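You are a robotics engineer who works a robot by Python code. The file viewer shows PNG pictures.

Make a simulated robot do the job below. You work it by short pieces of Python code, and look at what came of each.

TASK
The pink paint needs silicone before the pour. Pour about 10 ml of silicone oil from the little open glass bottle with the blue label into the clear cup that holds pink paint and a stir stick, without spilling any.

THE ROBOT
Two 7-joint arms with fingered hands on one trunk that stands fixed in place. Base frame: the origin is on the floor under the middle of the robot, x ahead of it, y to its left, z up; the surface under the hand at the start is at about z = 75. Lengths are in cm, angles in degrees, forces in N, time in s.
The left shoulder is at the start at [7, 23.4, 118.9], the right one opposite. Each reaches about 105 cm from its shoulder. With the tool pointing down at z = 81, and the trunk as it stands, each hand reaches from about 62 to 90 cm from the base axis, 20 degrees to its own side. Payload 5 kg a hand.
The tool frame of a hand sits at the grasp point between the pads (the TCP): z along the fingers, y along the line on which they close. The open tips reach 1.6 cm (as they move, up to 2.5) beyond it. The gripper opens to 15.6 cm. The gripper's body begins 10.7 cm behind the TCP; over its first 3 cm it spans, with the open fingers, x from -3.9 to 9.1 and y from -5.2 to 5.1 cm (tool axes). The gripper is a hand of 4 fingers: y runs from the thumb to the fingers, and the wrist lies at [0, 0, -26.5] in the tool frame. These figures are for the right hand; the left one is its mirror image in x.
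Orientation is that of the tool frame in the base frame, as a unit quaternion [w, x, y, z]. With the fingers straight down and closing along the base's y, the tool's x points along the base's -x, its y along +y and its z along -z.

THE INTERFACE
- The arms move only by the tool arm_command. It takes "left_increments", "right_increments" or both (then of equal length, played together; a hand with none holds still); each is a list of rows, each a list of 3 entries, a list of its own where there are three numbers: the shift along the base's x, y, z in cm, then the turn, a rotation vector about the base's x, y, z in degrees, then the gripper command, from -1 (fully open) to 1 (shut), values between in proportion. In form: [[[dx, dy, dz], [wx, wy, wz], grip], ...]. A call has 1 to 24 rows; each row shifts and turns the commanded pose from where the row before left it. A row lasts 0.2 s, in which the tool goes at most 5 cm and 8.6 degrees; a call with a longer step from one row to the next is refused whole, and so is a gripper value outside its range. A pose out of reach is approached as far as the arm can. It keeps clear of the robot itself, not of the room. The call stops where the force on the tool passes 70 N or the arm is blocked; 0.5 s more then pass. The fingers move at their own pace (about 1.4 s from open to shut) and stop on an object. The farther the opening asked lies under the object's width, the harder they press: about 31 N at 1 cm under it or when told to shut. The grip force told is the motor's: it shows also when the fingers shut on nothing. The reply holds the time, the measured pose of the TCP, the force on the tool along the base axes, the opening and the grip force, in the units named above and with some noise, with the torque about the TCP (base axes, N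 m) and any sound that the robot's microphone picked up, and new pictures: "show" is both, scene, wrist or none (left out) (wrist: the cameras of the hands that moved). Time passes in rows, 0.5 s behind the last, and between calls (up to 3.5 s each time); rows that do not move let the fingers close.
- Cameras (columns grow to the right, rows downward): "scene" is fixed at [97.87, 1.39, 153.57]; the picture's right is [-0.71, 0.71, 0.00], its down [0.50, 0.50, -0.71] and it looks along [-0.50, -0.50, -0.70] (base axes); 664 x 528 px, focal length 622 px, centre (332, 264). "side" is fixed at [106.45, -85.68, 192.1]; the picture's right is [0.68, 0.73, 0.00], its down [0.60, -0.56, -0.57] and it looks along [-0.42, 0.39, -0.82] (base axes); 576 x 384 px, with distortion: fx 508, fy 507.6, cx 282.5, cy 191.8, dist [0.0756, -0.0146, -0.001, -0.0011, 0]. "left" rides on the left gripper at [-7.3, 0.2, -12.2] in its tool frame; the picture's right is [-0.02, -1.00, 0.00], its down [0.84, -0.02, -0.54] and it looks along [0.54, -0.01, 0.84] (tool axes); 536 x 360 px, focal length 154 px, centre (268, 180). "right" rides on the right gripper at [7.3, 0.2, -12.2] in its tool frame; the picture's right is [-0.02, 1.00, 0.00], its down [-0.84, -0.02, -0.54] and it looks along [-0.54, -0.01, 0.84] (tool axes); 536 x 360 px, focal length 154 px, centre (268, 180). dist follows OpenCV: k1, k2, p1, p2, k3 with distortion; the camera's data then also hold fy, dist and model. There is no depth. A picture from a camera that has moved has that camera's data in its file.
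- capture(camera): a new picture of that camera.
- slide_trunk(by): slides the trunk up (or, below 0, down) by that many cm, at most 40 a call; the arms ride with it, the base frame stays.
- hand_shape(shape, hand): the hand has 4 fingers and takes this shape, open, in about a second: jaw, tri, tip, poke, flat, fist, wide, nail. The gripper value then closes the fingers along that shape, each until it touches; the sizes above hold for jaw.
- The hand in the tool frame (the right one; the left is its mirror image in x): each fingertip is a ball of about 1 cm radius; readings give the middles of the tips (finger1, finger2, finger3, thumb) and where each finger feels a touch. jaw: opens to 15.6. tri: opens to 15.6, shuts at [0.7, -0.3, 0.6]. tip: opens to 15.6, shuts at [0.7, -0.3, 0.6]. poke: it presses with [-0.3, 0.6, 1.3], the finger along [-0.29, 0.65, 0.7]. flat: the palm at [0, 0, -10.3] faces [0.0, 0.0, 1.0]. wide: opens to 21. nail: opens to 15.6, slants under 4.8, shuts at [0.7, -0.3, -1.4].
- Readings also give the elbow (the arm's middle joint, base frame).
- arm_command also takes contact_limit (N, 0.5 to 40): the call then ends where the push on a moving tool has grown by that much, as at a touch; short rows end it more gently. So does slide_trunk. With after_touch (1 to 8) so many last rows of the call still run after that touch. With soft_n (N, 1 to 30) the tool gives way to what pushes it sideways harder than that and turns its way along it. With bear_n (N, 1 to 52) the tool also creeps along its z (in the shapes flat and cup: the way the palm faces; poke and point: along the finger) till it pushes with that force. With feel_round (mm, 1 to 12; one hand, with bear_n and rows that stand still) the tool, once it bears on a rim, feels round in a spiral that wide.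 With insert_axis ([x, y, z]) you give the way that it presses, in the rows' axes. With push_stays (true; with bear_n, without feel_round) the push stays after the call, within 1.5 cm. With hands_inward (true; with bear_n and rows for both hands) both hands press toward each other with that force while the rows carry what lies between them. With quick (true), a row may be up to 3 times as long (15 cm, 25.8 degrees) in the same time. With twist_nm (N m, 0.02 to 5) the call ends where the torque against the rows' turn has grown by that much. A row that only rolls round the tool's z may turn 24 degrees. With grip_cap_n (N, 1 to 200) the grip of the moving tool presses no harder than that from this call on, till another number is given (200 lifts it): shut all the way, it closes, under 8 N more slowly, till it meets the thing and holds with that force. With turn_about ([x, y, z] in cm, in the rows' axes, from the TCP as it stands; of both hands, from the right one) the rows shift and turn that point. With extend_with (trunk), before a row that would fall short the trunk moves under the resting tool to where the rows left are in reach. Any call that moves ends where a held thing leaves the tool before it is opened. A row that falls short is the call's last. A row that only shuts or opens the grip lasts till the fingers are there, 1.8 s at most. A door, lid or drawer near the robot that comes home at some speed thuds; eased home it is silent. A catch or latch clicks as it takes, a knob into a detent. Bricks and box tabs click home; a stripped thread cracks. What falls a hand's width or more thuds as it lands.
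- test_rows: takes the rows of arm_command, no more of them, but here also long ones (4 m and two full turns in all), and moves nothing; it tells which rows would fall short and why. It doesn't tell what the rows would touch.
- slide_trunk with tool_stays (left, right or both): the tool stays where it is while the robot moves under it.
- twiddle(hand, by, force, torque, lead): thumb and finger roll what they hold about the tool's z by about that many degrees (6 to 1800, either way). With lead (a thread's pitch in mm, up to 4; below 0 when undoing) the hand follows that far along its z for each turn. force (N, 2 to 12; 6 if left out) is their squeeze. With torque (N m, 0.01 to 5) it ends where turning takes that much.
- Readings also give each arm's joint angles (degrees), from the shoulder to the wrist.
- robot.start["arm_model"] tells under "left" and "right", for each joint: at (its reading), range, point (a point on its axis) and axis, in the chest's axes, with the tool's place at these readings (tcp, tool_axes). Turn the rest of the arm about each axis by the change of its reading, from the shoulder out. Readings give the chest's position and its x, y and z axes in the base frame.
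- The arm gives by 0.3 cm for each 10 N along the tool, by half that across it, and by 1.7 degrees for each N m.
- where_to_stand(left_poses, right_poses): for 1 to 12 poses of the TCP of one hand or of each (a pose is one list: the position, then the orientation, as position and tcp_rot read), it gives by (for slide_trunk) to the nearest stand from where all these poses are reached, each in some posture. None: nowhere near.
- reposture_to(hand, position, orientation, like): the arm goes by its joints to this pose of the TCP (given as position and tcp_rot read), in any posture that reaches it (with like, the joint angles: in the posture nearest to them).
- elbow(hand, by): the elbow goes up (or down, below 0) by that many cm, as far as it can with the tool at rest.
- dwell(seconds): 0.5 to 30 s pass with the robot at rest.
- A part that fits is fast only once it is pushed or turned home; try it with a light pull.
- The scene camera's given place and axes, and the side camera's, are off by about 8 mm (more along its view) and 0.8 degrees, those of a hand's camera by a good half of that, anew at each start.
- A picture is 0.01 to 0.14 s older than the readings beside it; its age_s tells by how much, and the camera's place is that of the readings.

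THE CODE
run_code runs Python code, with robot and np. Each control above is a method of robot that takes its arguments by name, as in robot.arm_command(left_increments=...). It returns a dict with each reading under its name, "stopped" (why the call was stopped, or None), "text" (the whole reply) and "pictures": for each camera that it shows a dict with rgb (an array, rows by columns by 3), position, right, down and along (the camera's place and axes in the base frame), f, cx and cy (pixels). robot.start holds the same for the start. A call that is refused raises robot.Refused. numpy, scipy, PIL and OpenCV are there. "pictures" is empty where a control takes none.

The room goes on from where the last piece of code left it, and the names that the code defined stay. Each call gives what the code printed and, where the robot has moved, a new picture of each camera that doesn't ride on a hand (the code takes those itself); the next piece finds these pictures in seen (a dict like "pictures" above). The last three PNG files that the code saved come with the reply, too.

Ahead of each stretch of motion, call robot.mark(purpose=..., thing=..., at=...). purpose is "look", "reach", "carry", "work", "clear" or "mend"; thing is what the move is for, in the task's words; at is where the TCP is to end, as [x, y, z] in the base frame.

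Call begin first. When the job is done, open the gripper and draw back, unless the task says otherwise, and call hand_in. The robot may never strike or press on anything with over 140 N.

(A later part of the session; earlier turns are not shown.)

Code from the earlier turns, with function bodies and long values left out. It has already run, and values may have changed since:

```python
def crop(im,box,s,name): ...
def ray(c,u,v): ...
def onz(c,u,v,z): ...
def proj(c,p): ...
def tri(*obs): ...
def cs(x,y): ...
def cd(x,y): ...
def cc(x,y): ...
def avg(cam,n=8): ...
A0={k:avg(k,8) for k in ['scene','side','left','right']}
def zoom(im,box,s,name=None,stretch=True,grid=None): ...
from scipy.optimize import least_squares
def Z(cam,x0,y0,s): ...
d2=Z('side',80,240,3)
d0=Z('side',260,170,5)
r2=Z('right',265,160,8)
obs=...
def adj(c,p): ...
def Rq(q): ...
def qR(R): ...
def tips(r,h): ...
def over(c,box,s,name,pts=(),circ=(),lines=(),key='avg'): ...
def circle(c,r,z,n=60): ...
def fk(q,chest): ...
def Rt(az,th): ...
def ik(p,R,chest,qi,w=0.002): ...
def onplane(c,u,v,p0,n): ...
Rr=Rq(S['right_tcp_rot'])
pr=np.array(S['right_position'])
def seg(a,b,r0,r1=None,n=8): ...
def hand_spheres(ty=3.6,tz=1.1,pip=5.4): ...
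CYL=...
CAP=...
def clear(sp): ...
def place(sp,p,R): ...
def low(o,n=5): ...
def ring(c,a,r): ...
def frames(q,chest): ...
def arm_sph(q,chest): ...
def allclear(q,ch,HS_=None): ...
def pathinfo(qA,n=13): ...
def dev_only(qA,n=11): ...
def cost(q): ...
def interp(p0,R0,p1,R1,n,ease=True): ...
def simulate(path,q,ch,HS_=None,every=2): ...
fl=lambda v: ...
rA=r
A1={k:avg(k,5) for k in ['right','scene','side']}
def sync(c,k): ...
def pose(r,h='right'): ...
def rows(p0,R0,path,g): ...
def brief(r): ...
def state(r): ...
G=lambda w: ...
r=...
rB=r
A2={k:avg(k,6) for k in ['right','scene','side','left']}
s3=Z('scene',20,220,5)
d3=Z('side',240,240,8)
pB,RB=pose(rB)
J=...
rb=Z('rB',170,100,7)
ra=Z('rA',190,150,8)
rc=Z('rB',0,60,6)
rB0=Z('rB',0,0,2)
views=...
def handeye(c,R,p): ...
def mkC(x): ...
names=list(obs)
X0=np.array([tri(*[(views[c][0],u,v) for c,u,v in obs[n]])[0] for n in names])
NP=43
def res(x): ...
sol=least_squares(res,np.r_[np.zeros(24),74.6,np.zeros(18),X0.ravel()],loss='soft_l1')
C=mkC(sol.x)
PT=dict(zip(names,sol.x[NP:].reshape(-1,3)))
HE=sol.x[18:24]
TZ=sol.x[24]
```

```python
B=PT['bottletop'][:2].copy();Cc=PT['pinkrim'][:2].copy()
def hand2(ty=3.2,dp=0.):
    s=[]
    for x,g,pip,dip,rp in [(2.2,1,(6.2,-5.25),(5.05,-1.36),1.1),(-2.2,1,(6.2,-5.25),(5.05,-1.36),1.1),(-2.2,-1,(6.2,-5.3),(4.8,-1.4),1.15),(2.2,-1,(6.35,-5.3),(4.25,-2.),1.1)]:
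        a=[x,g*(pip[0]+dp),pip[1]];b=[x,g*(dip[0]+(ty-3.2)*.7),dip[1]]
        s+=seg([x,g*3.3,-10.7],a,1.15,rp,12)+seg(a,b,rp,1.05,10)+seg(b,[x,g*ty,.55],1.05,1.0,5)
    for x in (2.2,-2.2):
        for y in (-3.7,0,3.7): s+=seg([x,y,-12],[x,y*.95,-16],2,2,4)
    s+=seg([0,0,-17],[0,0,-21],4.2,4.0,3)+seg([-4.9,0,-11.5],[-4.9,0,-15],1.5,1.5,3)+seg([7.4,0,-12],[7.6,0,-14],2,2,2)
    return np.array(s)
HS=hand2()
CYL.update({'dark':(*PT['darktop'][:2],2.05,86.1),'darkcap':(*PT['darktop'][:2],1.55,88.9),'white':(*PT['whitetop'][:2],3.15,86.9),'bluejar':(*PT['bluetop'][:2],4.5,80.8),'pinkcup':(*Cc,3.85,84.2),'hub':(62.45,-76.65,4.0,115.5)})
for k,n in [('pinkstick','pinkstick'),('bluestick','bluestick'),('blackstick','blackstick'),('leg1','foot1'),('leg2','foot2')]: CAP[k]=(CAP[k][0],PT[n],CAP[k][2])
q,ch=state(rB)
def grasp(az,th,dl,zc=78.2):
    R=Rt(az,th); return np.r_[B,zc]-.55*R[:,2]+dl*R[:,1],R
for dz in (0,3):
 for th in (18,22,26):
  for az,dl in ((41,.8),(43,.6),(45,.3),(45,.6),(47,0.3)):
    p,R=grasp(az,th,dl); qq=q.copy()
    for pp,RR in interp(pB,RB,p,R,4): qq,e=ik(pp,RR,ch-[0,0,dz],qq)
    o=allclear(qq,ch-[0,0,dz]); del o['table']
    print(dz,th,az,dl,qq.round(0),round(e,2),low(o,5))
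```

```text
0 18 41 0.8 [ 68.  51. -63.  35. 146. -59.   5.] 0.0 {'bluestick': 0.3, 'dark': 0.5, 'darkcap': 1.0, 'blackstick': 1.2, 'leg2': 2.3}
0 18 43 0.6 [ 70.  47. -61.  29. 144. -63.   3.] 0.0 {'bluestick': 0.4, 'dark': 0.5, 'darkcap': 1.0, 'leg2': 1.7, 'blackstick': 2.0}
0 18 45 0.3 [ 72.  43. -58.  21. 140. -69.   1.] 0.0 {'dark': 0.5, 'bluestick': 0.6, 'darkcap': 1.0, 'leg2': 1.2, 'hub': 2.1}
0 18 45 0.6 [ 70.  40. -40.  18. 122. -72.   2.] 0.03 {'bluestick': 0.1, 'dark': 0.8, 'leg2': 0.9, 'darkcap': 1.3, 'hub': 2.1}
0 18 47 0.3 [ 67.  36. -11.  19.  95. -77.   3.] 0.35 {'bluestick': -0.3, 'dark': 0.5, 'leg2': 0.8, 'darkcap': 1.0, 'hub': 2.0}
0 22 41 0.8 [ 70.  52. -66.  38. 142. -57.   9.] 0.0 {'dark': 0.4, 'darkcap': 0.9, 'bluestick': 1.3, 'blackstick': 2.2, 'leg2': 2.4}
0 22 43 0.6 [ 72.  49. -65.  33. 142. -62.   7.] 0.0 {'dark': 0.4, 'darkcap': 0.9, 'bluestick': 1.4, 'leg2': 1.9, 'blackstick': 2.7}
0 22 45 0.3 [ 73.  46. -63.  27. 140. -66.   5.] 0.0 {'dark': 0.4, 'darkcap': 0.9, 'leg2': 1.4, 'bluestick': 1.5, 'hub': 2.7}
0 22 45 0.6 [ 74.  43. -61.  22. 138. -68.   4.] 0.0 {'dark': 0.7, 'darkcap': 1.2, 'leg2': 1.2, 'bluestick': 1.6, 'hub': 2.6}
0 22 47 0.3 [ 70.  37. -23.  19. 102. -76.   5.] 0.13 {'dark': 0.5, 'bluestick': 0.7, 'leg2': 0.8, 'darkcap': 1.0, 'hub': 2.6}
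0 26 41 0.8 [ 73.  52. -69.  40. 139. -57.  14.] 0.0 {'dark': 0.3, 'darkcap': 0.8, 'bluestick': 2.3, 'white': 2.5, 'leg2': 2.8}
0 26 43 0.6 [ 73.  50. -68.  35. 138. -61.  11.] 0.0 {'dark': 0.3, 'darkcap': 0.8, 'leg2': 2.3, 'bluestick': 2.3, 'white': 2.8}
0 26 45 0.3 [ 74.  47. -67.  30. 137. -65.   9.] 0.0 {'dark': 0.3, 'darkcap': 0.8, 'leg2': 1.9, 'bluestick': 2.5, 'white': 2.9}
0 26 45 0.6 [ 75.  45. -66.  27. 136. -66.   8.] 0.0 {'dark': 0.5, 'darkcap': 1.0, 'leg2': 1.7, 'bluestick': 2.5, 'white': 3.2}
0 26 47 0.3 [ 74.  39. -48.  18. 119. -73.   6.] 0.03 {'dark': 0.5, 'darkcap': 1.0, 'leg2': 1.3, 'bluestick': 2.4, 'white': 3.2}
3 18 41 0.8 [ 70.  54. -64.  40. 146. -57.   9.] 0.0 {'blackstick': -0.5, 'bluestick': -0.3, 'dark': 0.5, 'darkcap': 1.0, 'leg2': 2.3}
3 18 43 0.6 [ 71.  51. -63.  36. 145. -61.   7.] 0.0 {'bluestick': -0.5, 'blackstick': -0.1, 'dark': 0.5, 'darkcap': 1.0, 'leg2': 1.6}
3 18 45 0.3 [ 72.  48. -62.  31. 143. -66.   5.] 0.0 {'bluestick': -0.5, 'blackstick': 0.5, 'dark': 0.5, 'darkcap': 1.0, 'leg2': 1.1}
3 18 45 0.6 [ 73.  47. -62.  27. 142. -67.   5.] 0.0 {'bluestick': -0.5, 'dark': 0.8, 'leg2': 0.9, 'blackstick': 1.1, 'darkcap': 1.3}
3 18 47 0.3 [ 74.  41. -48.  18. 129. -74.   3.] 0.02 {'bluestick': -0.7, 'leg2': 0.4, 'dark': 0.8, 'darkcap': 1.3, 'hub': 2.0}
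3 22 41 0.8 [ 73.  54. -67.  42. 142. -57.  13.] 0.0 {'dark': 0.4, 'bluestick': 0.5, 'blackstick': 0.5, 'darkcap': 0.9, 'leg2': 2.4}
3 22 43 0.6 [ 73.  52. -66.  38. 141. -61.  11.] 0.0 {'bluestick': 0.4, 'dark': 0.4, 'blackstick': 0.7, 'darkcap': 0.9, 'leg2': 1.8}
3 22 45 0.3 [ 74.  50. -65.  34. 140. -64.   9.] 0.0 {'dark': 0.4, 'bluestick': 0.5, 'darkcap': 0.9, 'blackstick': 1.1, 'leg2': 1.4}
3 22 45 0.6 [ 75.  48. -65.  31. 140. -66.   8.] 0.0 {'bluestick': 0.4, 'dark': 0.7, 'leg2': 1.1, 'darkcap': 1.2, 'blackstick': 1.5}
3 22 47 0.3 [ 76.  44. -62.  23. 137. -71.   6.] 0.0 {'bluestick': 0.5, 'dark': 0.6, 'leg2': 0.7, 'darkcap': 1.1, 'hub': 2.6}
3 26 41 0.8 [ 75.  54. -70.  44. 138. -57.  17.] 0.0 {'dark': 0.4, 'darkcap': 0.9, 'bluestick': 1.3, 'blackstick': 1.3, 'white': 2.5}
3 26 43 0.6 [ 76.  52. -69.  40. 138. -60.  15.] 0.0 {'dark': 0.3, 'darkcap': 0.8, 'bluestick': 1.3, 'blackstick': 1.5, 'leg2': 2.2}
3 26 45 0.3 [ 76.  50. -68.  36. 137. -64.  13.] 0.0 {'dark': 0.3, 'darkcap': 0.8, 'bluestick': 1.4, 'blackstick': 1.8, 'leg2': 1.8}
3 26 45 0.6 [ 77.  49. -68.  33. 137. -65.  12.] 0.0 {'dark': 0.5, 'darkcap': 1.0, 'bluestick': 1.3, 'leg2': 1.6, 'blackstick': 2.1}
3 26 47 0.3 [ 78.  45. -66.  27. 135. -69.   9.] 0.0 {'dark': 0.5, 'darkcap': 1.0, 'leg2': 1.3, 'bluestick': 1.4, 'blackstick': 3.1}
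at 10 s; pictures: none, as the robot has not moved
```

```python
pG,RG=grasp(44.5,26,.5)
path=interp(pB,RB,pG+[0,0,4.5],RG,7)
rw=rows(pB,RB,path,G(5.6))
t=robot.test_rows(right_increments=rw+[[[0,0,-4.5],[0,0,0],G(5.6)]]);print(t['text'])
simulate(path,q,ch)
if 'fall short' not in t['text']:
    r=robot.arm_command(right_increments=rw); brief(r); rC=r
    A3={k:avg(k,5) for k in ['right','scene','side']}
    zoom(A3['right']['avg'],(150,90,390,290),5,'a.png')
    zoom(A3['scene']['avg'],(30,260,260,480),5,'b.png')
    zoom(A3['side']['avg'],(100,150,400,384),4,'c.png')
    print(low(allclear(*state(r)),8))
```

```text
every row is in reach
right fingertips at the last pose, as now bent (base frame): [[90.7, -50.9, 80.2], [89.3, -52.2, 76.2], [84.5, -47.4, 76.2], [85.9, -46.0, 80.2]]
0 [ 85.  57. -74.  49. 131. -62.  28.] 0.0 [ 29. -51. 104.] {'darkcap': 2.0, 'dark': 3.4, 'hub': 3.6, 'leg2': 4.8}
2 [ 82.  56. -72.  46. 133. -62.  23.] 0.0 [ 29. -51. 103.] {'dark': 1.6, 'darkcap': 1.7, 'white': 3.4, 'hub': 3.5}
4 [ 79.  53. -71.  42. 136. -62.  18.] 0.0 [ 30. -50. 102.] {'darkcap': 0.9, 'dark': 1.2, 'leg2': 2.9, 'white': 3.1}
6 [ 77.  51. -69.  38. 137. -63.  15.] 0.0 [ 31. -49. 101.] {'dark': 0.8, 'darkcap': 0.9, 'leg2': 2.4, 'white': 3.0}
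stopped None
t: 12.3
right_position: [87.15, -49.48, 83.07]
right_tcp_rot: [-0.201, 0.785, 0.323, 0.488]
right_ft_force: [0.6, 0.1, 0.6]
right_ft_torque: [0.0, 0.0, 0.02]
right_width: 5.51
right_grip_force: 0.0
right_shape: jaw
right_fingertips: [[2.28, 3.81, 0.6], [-2.15, 3.77, 0.63], [-2.21, -3.76, 0.6], [2.17, -3.88, 0.68]]
right_joint angles: [78.6, 50.8, -70.8, 36.6, 137.7, -63.7, 14.6]
right_elbow: [31.21, -48.86, 101.13]
right joints allow a turn about the tool's z of: [160.0, -190.0]
chest position: [-0.06, 0.04, 105.08]
{'darkcap': 0.8, 'dark': 0.9, 'leg2': 2.5, 'white': 3.0, 'hub': 3.4, 'bluejar': 4.5, 'table': 5.2, 'blackstick': 5.5}
at 12 s; pictures: scene, side, a.png, b.png, c.png
```

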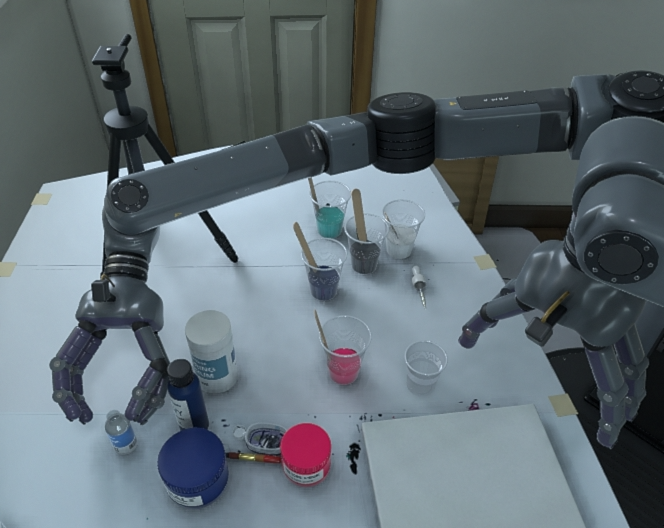

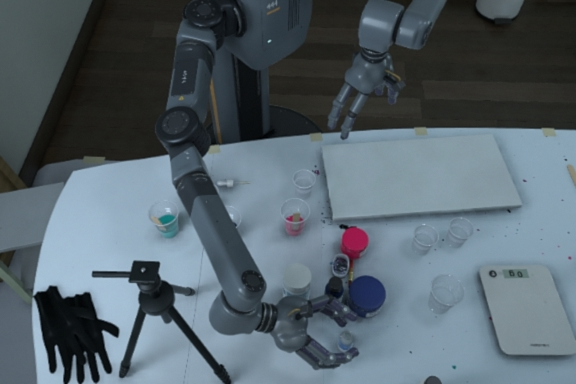

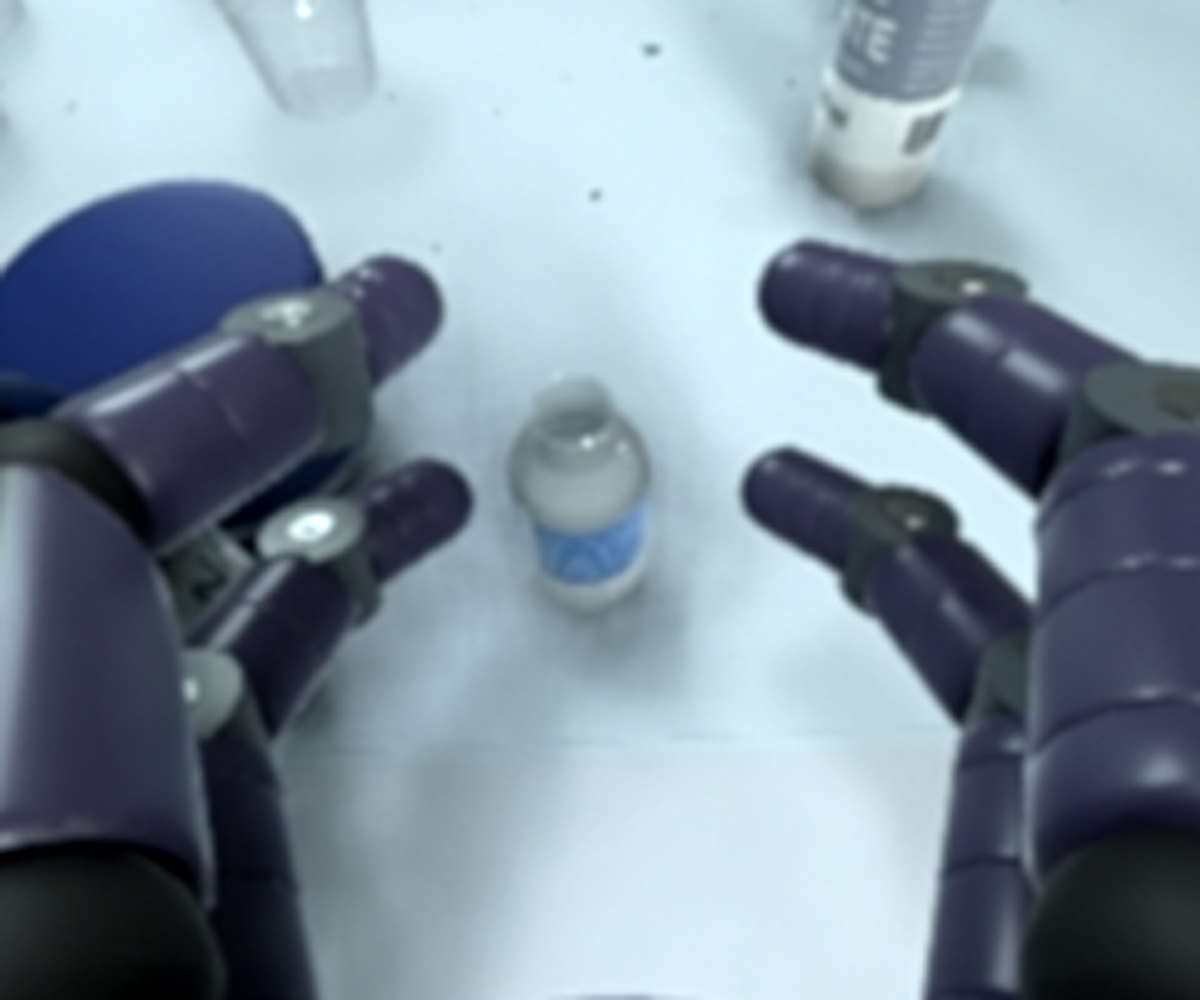

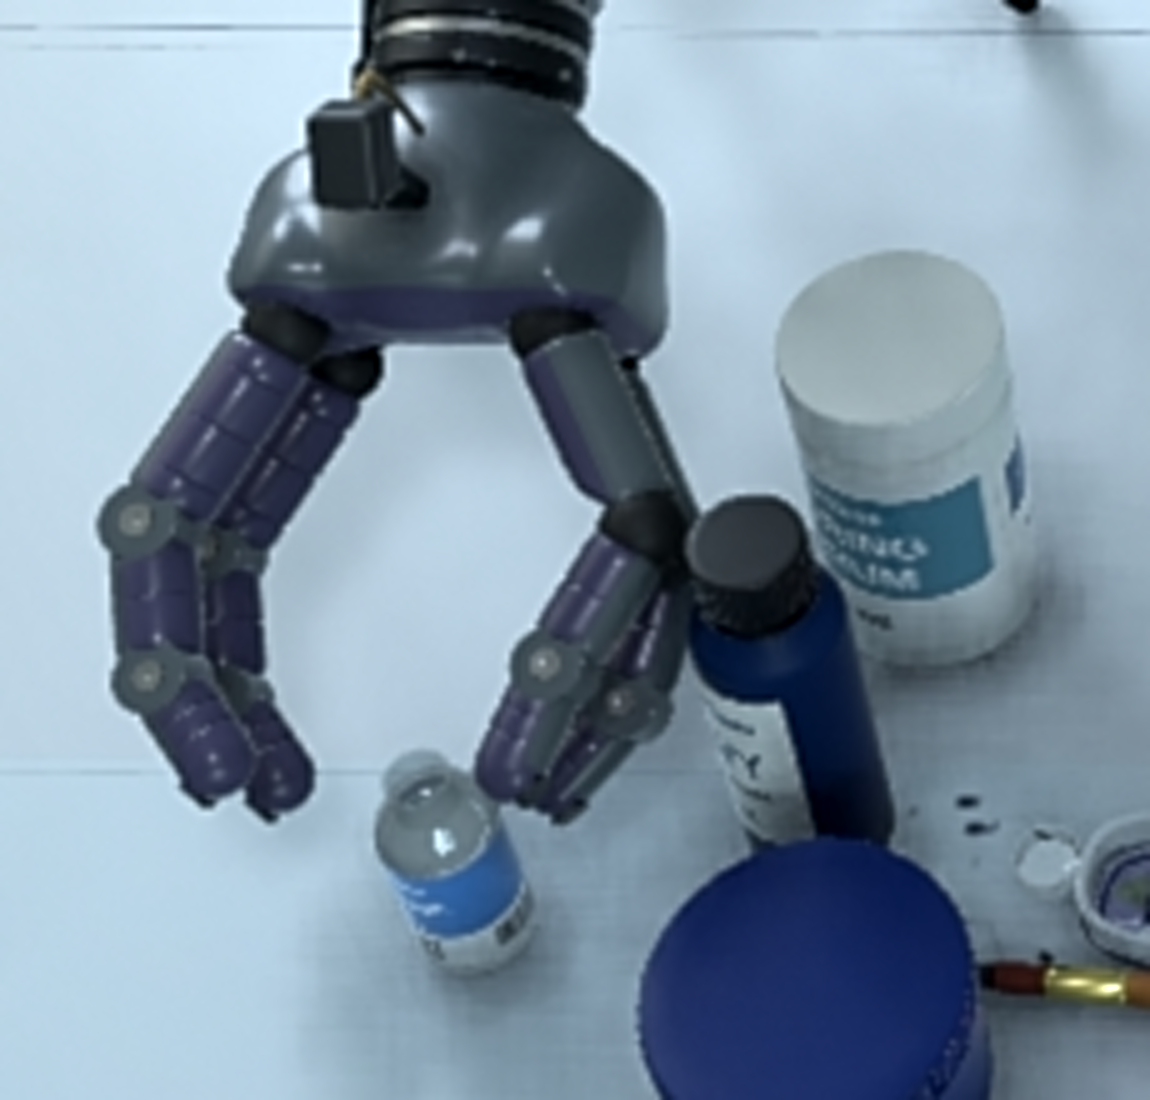

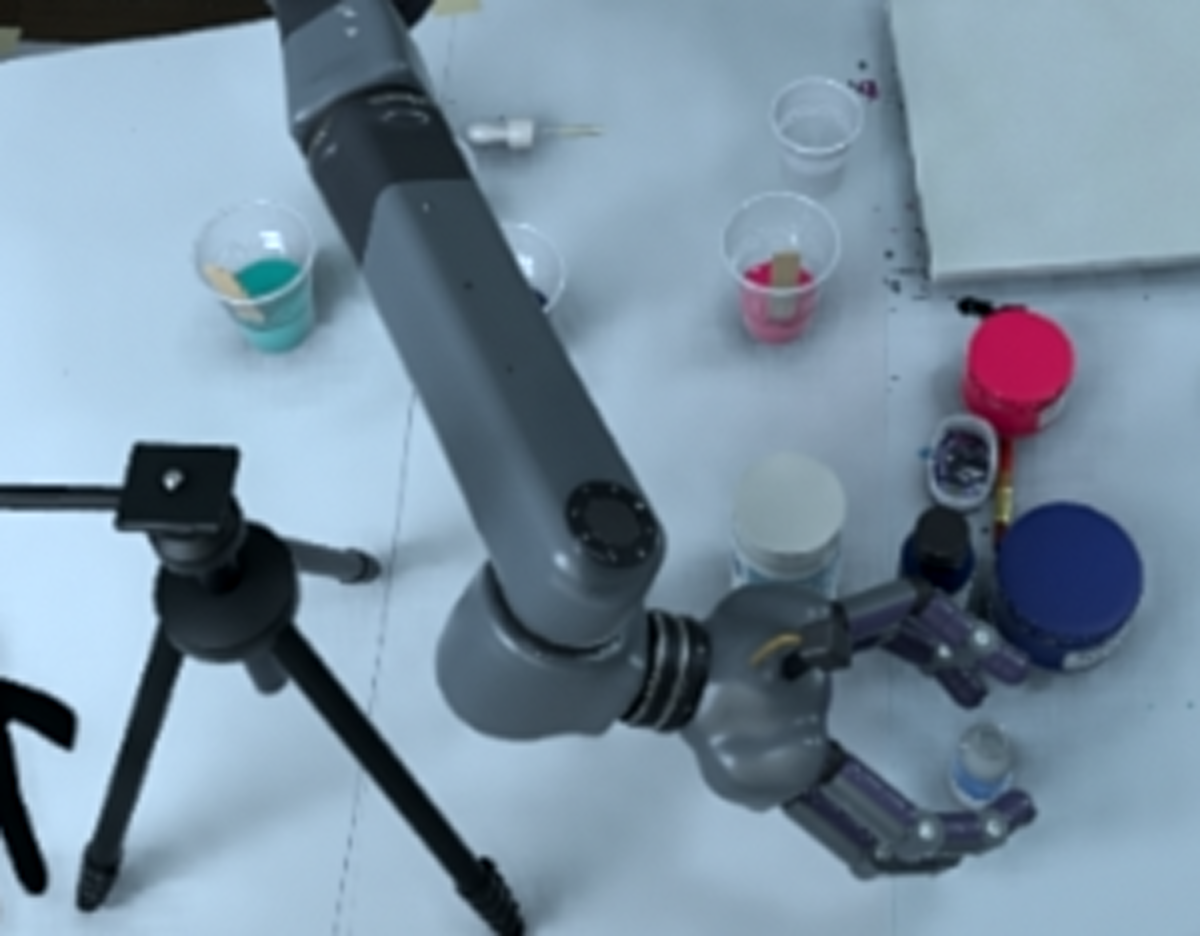

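```python
pC,RC=pose(rC)
cR=handeye(A3['right'],RC,HE)
s4=Z('scene',30,260,5);d4=Z('side',100,150,4)
for n,o in dict(thpip=(s4(645,530),d4(922,594)),f1pip=(s4(135,521),d4(927,831)),thdip=(s4(544,662),d4(981,637)),dark=(s4(747,542),d4(945,528))).items():
    p,e=tri(*[(C[c],u,v) for c,u,v in o]); print(n,p,((p-pC)@RC).round(2),e,'to dark axis',np.linalg.norm(p[:2]-PT['darktop'][:2]).round(2))
L=[circle(B,r_,TZ+h) for r_,h in [(1.6,0),(1.6,2.1),(1.6,5.2),(0.88,7.45)]]
over(cR,(235,150,300,220),14,'a.png',lines=L)
over(sync(A3['scene'],'scene'),(95,400,150,465),16,'b.png',lines=L)
zoom(A3['right']['avg'],(235,150,300,220),14,'c.png')
```

```text
thpip [ 79.97 -47.45  87.68] [ 2.51 -6.5  -5.33] [0.1, 0.1] to dark axis 3.34
f1pip [ 89.24 -56.5   88.24] [ 3.11  6.46 -5.39] [0.01, 0.01] to dark axis 16.14
thdip [ 83.73 -46.51  86.72] [ 3.12 -4.52 -1.92] [0.03, 0.03] to dark axis 5.61
dark [ 78.6  -44.31  89.08] [ 4.31 -9.69 -4.84] [0.03, 0.03] to dark axis 0.16
at 12 s; pictures: a.png, b.png, c.png
```

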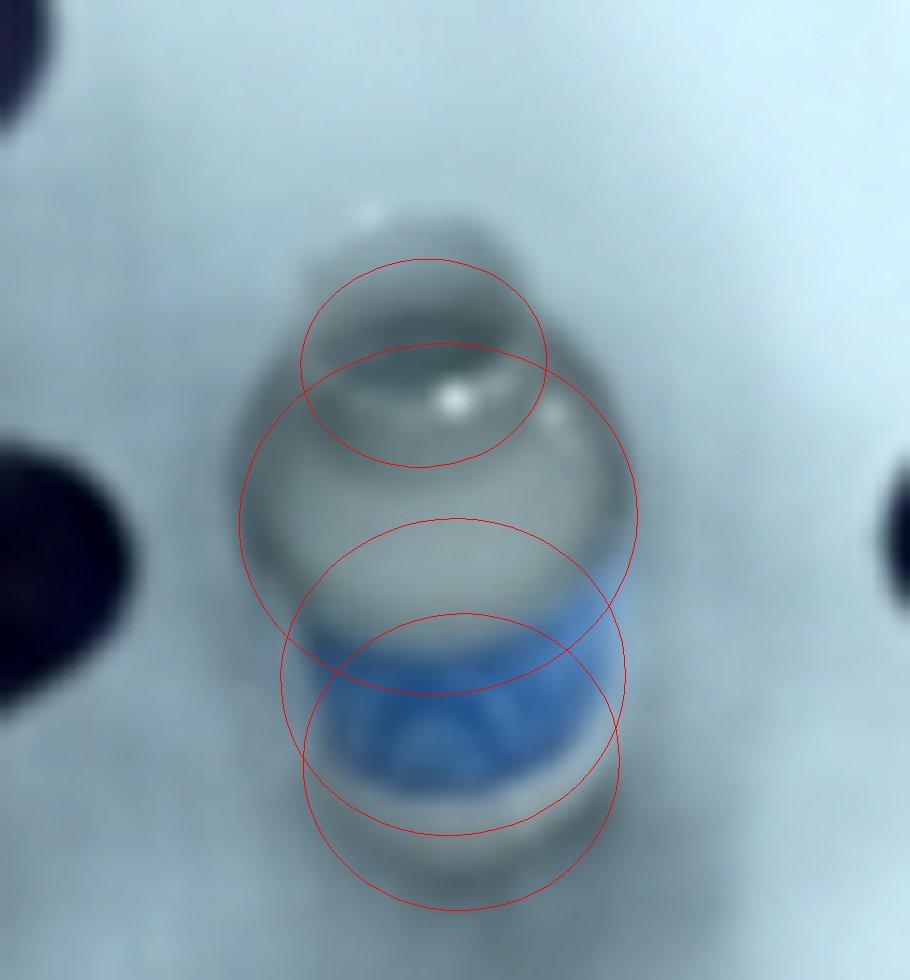

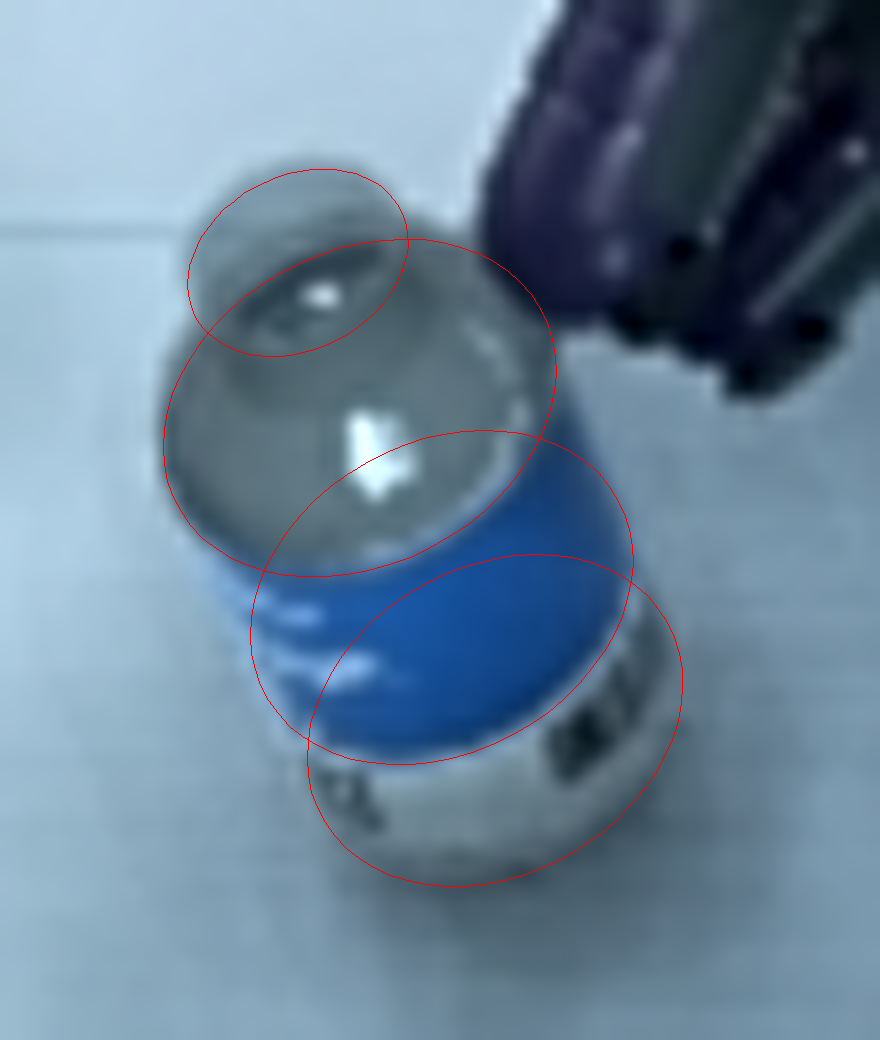

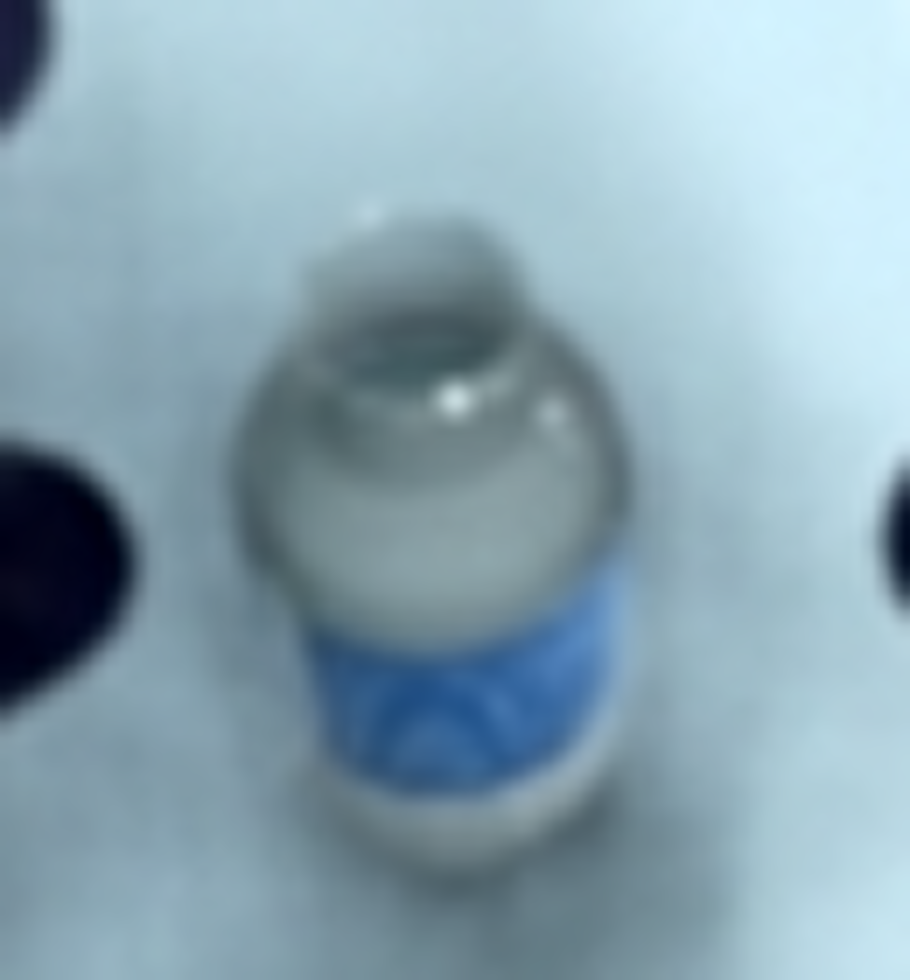

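```python
rC_=Z('rC',150,90,5)
for n,xy in [('T spot7',(651,50)),('T spot8',(595,195)),('T spot9',(437,247))]:
    print(n,proj(cR,PT[n])-rC_(*xy)[1:])
for n,xy in [('F f1tip',(808,290)),('F thtip',(390,305)),('F f2tip',(786,488)),('F f3tip',(432,499))]:
    t=(PT[n]-pB)@RB; t[1]+=np.sign(t[1])*.35; print(n,proj(cR,pC+RC@t)-rC_(*xy)[1:])
print(A3['right']['position'],pC+RC@[7.3,.2,-12.2])
print((A3['right']['position']-pC)@RC,(A2['right']['position']-pB)@RB,(A0['right']['position']-pr)@Rr)
print(A3['right']['along']@RC,A2['right']['along']@RB,A0['right']['along']@Rr)
zoom(A3['side']['avg'],(325,320,365,360),22,'a.png')
zoom(A2['right']['avg'],(250,180,290,225),20,'b.png')
```

```text
T spot7 [0.32980093 0.82703893]
T spot8 [0.10075597 1.02103485]
T spot9 [-0.17575035  1.04302455]
F f1tip [-4.74091046  2.55907246]
F thtip [0.53430972 2.14067165]
F f2tip [-4.6008487   2.12126132]
F f3tip [2.68460052 2.48595383]
[ 81.87 -55.    95.  ] [ 81.81613749 -55.05311057  95.01405079]
[  7.32086416   0.20019612 -12.12594613] [  7.33840485   0.17518054 -12.17449901] [  7.39   0.09 -12.19]
[-0.54274309 -0.01299069  0.8398693 ] [-0.54630212 -0.01525916  0.83749005] [-0.5446 -0.0137  0.8386]
at 12 s; pictures: a.png, b.png
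```

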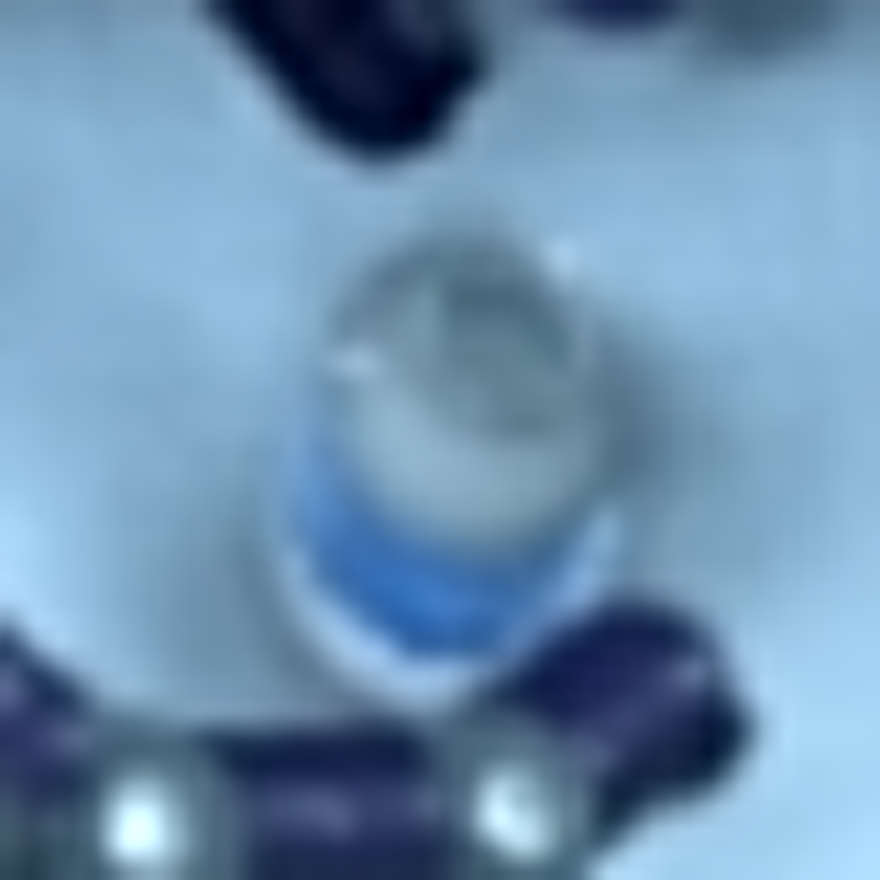

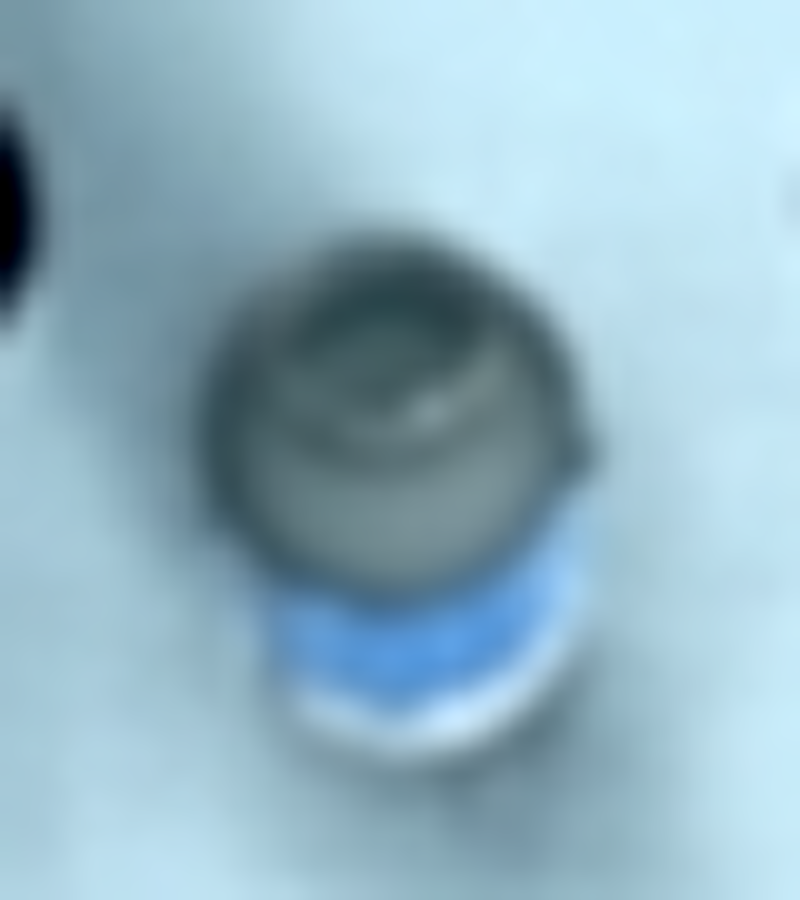

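```python
B=B+.08*np.array([np.cos(np.radians(44.5)),np.sin(np.radians(44.5))])
pG0,_=grasp(44.5,26,.5)
pCcmd=pG.copy()+[0,0,4.5]
pG1,RG=grasp(44.5,26,.65,78.3)
d=pG1-pCcmd
path=[(pCcmd+np.r_[d[:2],d[2]*t],RG) for t in (.25,.5,.75,1)]
rw=rows(pCcmd,RG,path,G(5.6))
print(robot.test_rows(right_increments=rw)['text'])
r=robot.arm_command(right_increments=rw,contact_limit=5); brief(r); rD=r
print(pG1)
A4={k:avg(k,4) for k in ['right','scene','side']}
zoom(A4['right']['avg'],(190,90,350,240),7,'a.png')
zoom(A4['scene']['avg'],(30,280,260,480),5,'b.png')
zoom(A4['side']['avg'],(100,150,400,384),4,'c.png')
print(low(allclear(*state(r)),8))
```

```text
every row is in reach
right fingertips at the last pose, as now bent (base frame): [[91.2, -51.2, 80.3], [89.8, -52.5, 76.3], [84.4, -47.2, 76.3], [85.9, -45.7, 80.2]]
stopped None
t: 14.5
right_position: [87.4, -49.62, 78.64]
right_tcp_rot: [-0.201, 0.785, 0.323, 0.488]
right_ft_force: [-0.2, -0.2, -0.2]
right_ft_torque: [0.01, 0.0, 0.02]
right_width: 5.51
right_grip_force: 0.2
right_shape: jaw
right_fingertips: [[2.28, 3.81, 0.6], [-2.15, 3.77, 0.63], [-2.21, -3.76, 0.6], [2.17, -3.88, 0.68]]
right_joint angles: [75.5, 45.5, -67.0, 27.3, 137.0, -65.7, 8.8]
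right_elbow: [33.2, -46.37, 99.87]
right joints allow a turn about the tool's z of: [170.0, -180.0]
chest position: [-0.04, 0.04, 105.08]
[ 87.33771585 -49.58255939  78.54110413]
{'dark': 0.5, 'table': 0.6, 'darkcap': 1.0, 'leg2': 1.8, 'bluestick': 2.7, 'white': 3.1, 'hub': 3.4, 'bluejar': 3.7}
at 15 s; pictures: scene, side, a.png, b.png, c.png
```

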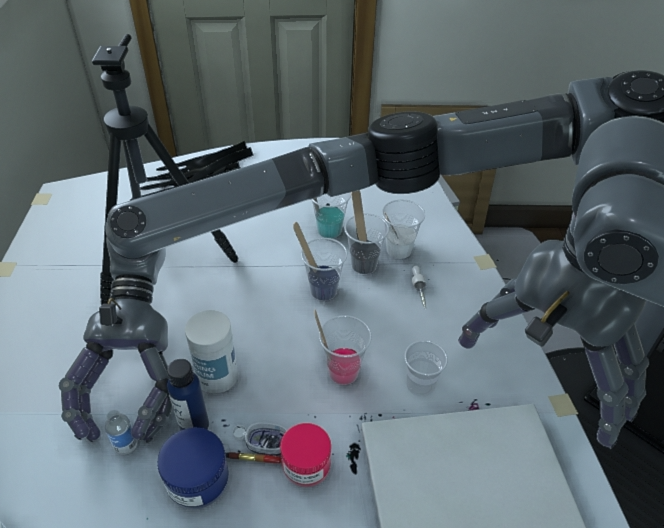

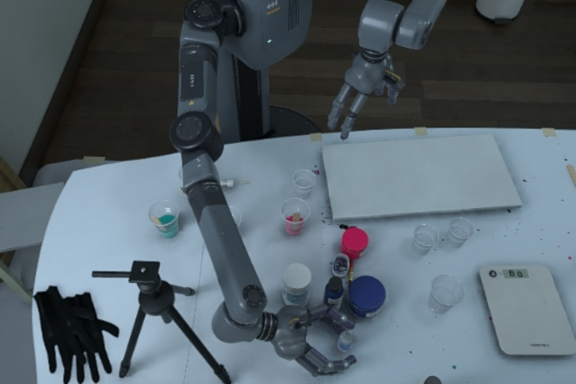

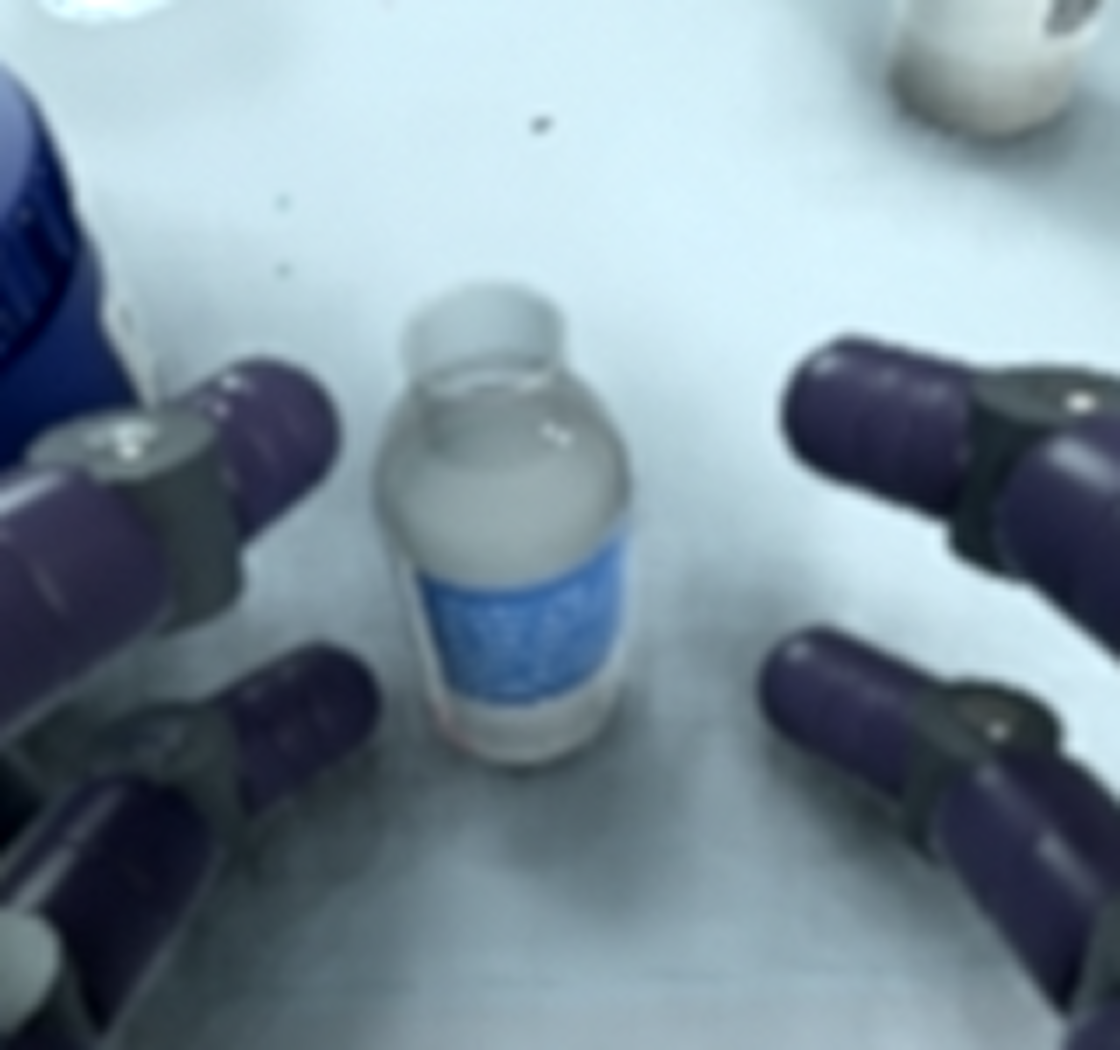

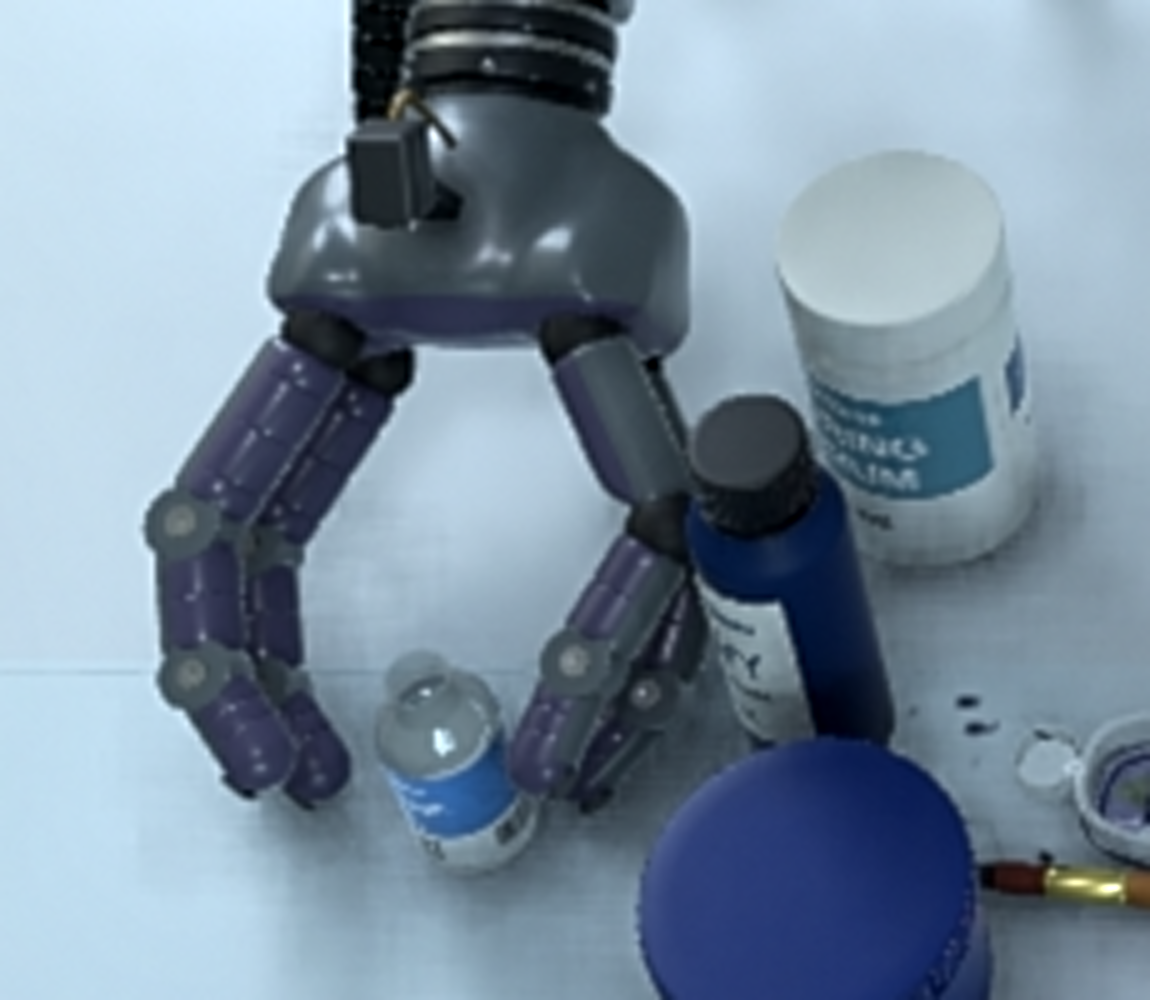

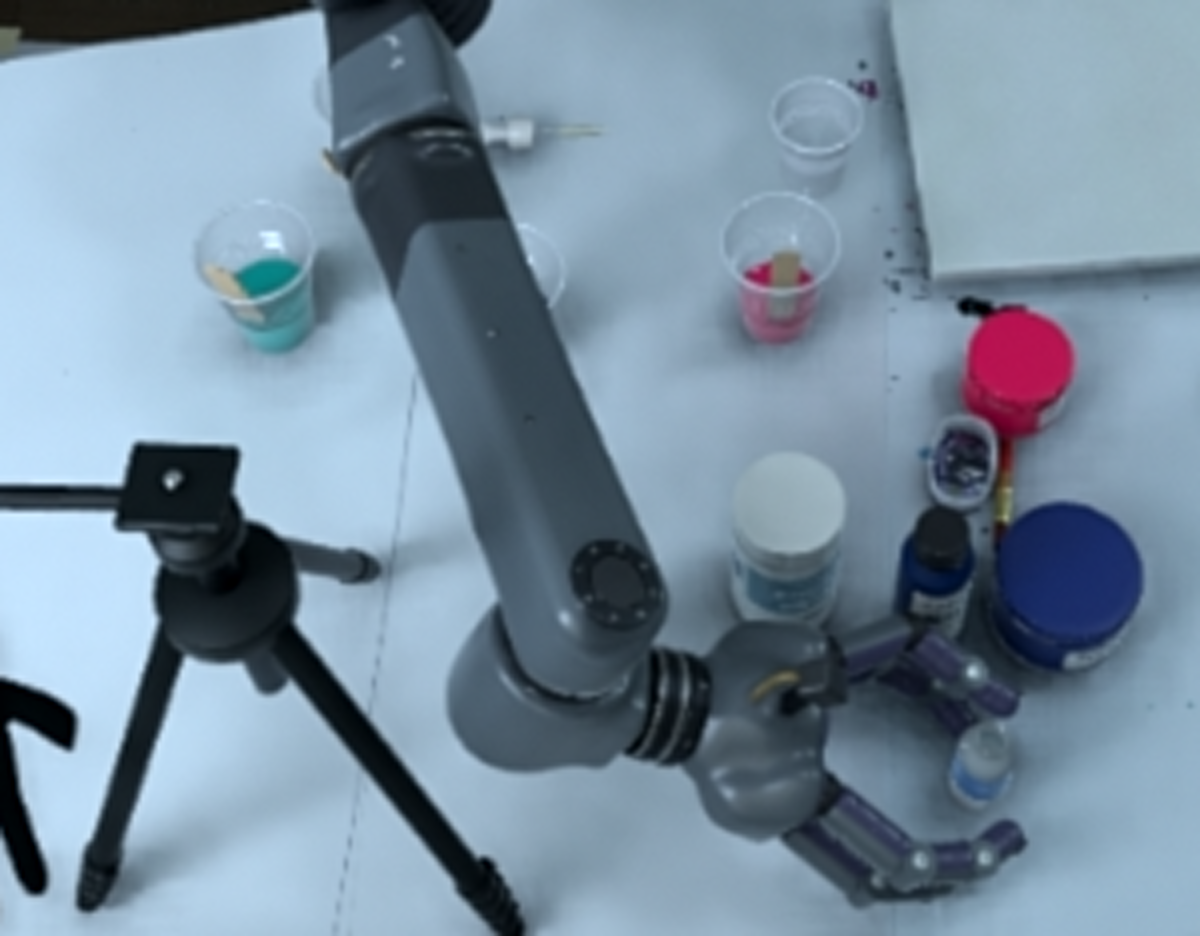

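```python
ly=-RG[:,1]
rw=[[fl(ly*.2),[0,0,0],G(5.0)],[fl(ly*.2),[0,0,0],G(4.5)],[fl(ly*.15),[0,0,0],G(4.0)],[[0,0,0],[0,0,0],G(3.6)],[[0,0,0],[0,0,0],1.0],[[0,0,0],[0,0,0],1.0]]
r=robot.arm_command(right_increments=rw,grip_cap_n=12); brief(r); rE=r
A5={k:avg(k,5) for k in ['right','scene','side']}
zoom(A5['right']['avg'],(190,90,350,240),7,'a.png')
zoom(A5['scene']['avg'],(30,280,260,480),5,'b.png')
zoom(A5['side']['avg'],(280,270,390,384),8,'c.png')
```

```text
stopped None
t: 16.8
right_position: [86.89, -49.12, 78.6]
right_tcp_rot: [-0.201, 0.786, 0.322, 0.489]
right_ft_force: [-0.1, 0.0, 0.6]
right_mean force: [-0.34, -0.17, 0.12]
right_ft_torque: [-0.01, 0.05, 0.02]
right_width: 2.94
right_grip_force: 11.3
right_shape: jaw
right_fingertips: [[2.27, 1.92, 0.32], [-2.21, 1.95, 0.45], [-2.22, -1.97, 0.46], [2.17, -2.17, 0.58]]
right_touch: [[2.06, 1.22, 0.21], [-2.07, 1.35, 0.83], [-2.19, -1.48, 0.77], [2.08, -1.58, -0.04]]
right_joint angles: [74.3, 48.7, -68.0, 33.6, 138.0, -63.2, 10.6]
right_elbow: [31.92, -47.72, 99.11]
right joints allow a turn about the tool's z of: [160.0, -180.0]
chest position: [-0.07, 0.04, 105.08]
at 17 s; pictures: scene, side, a.png, b.png, c.png
```

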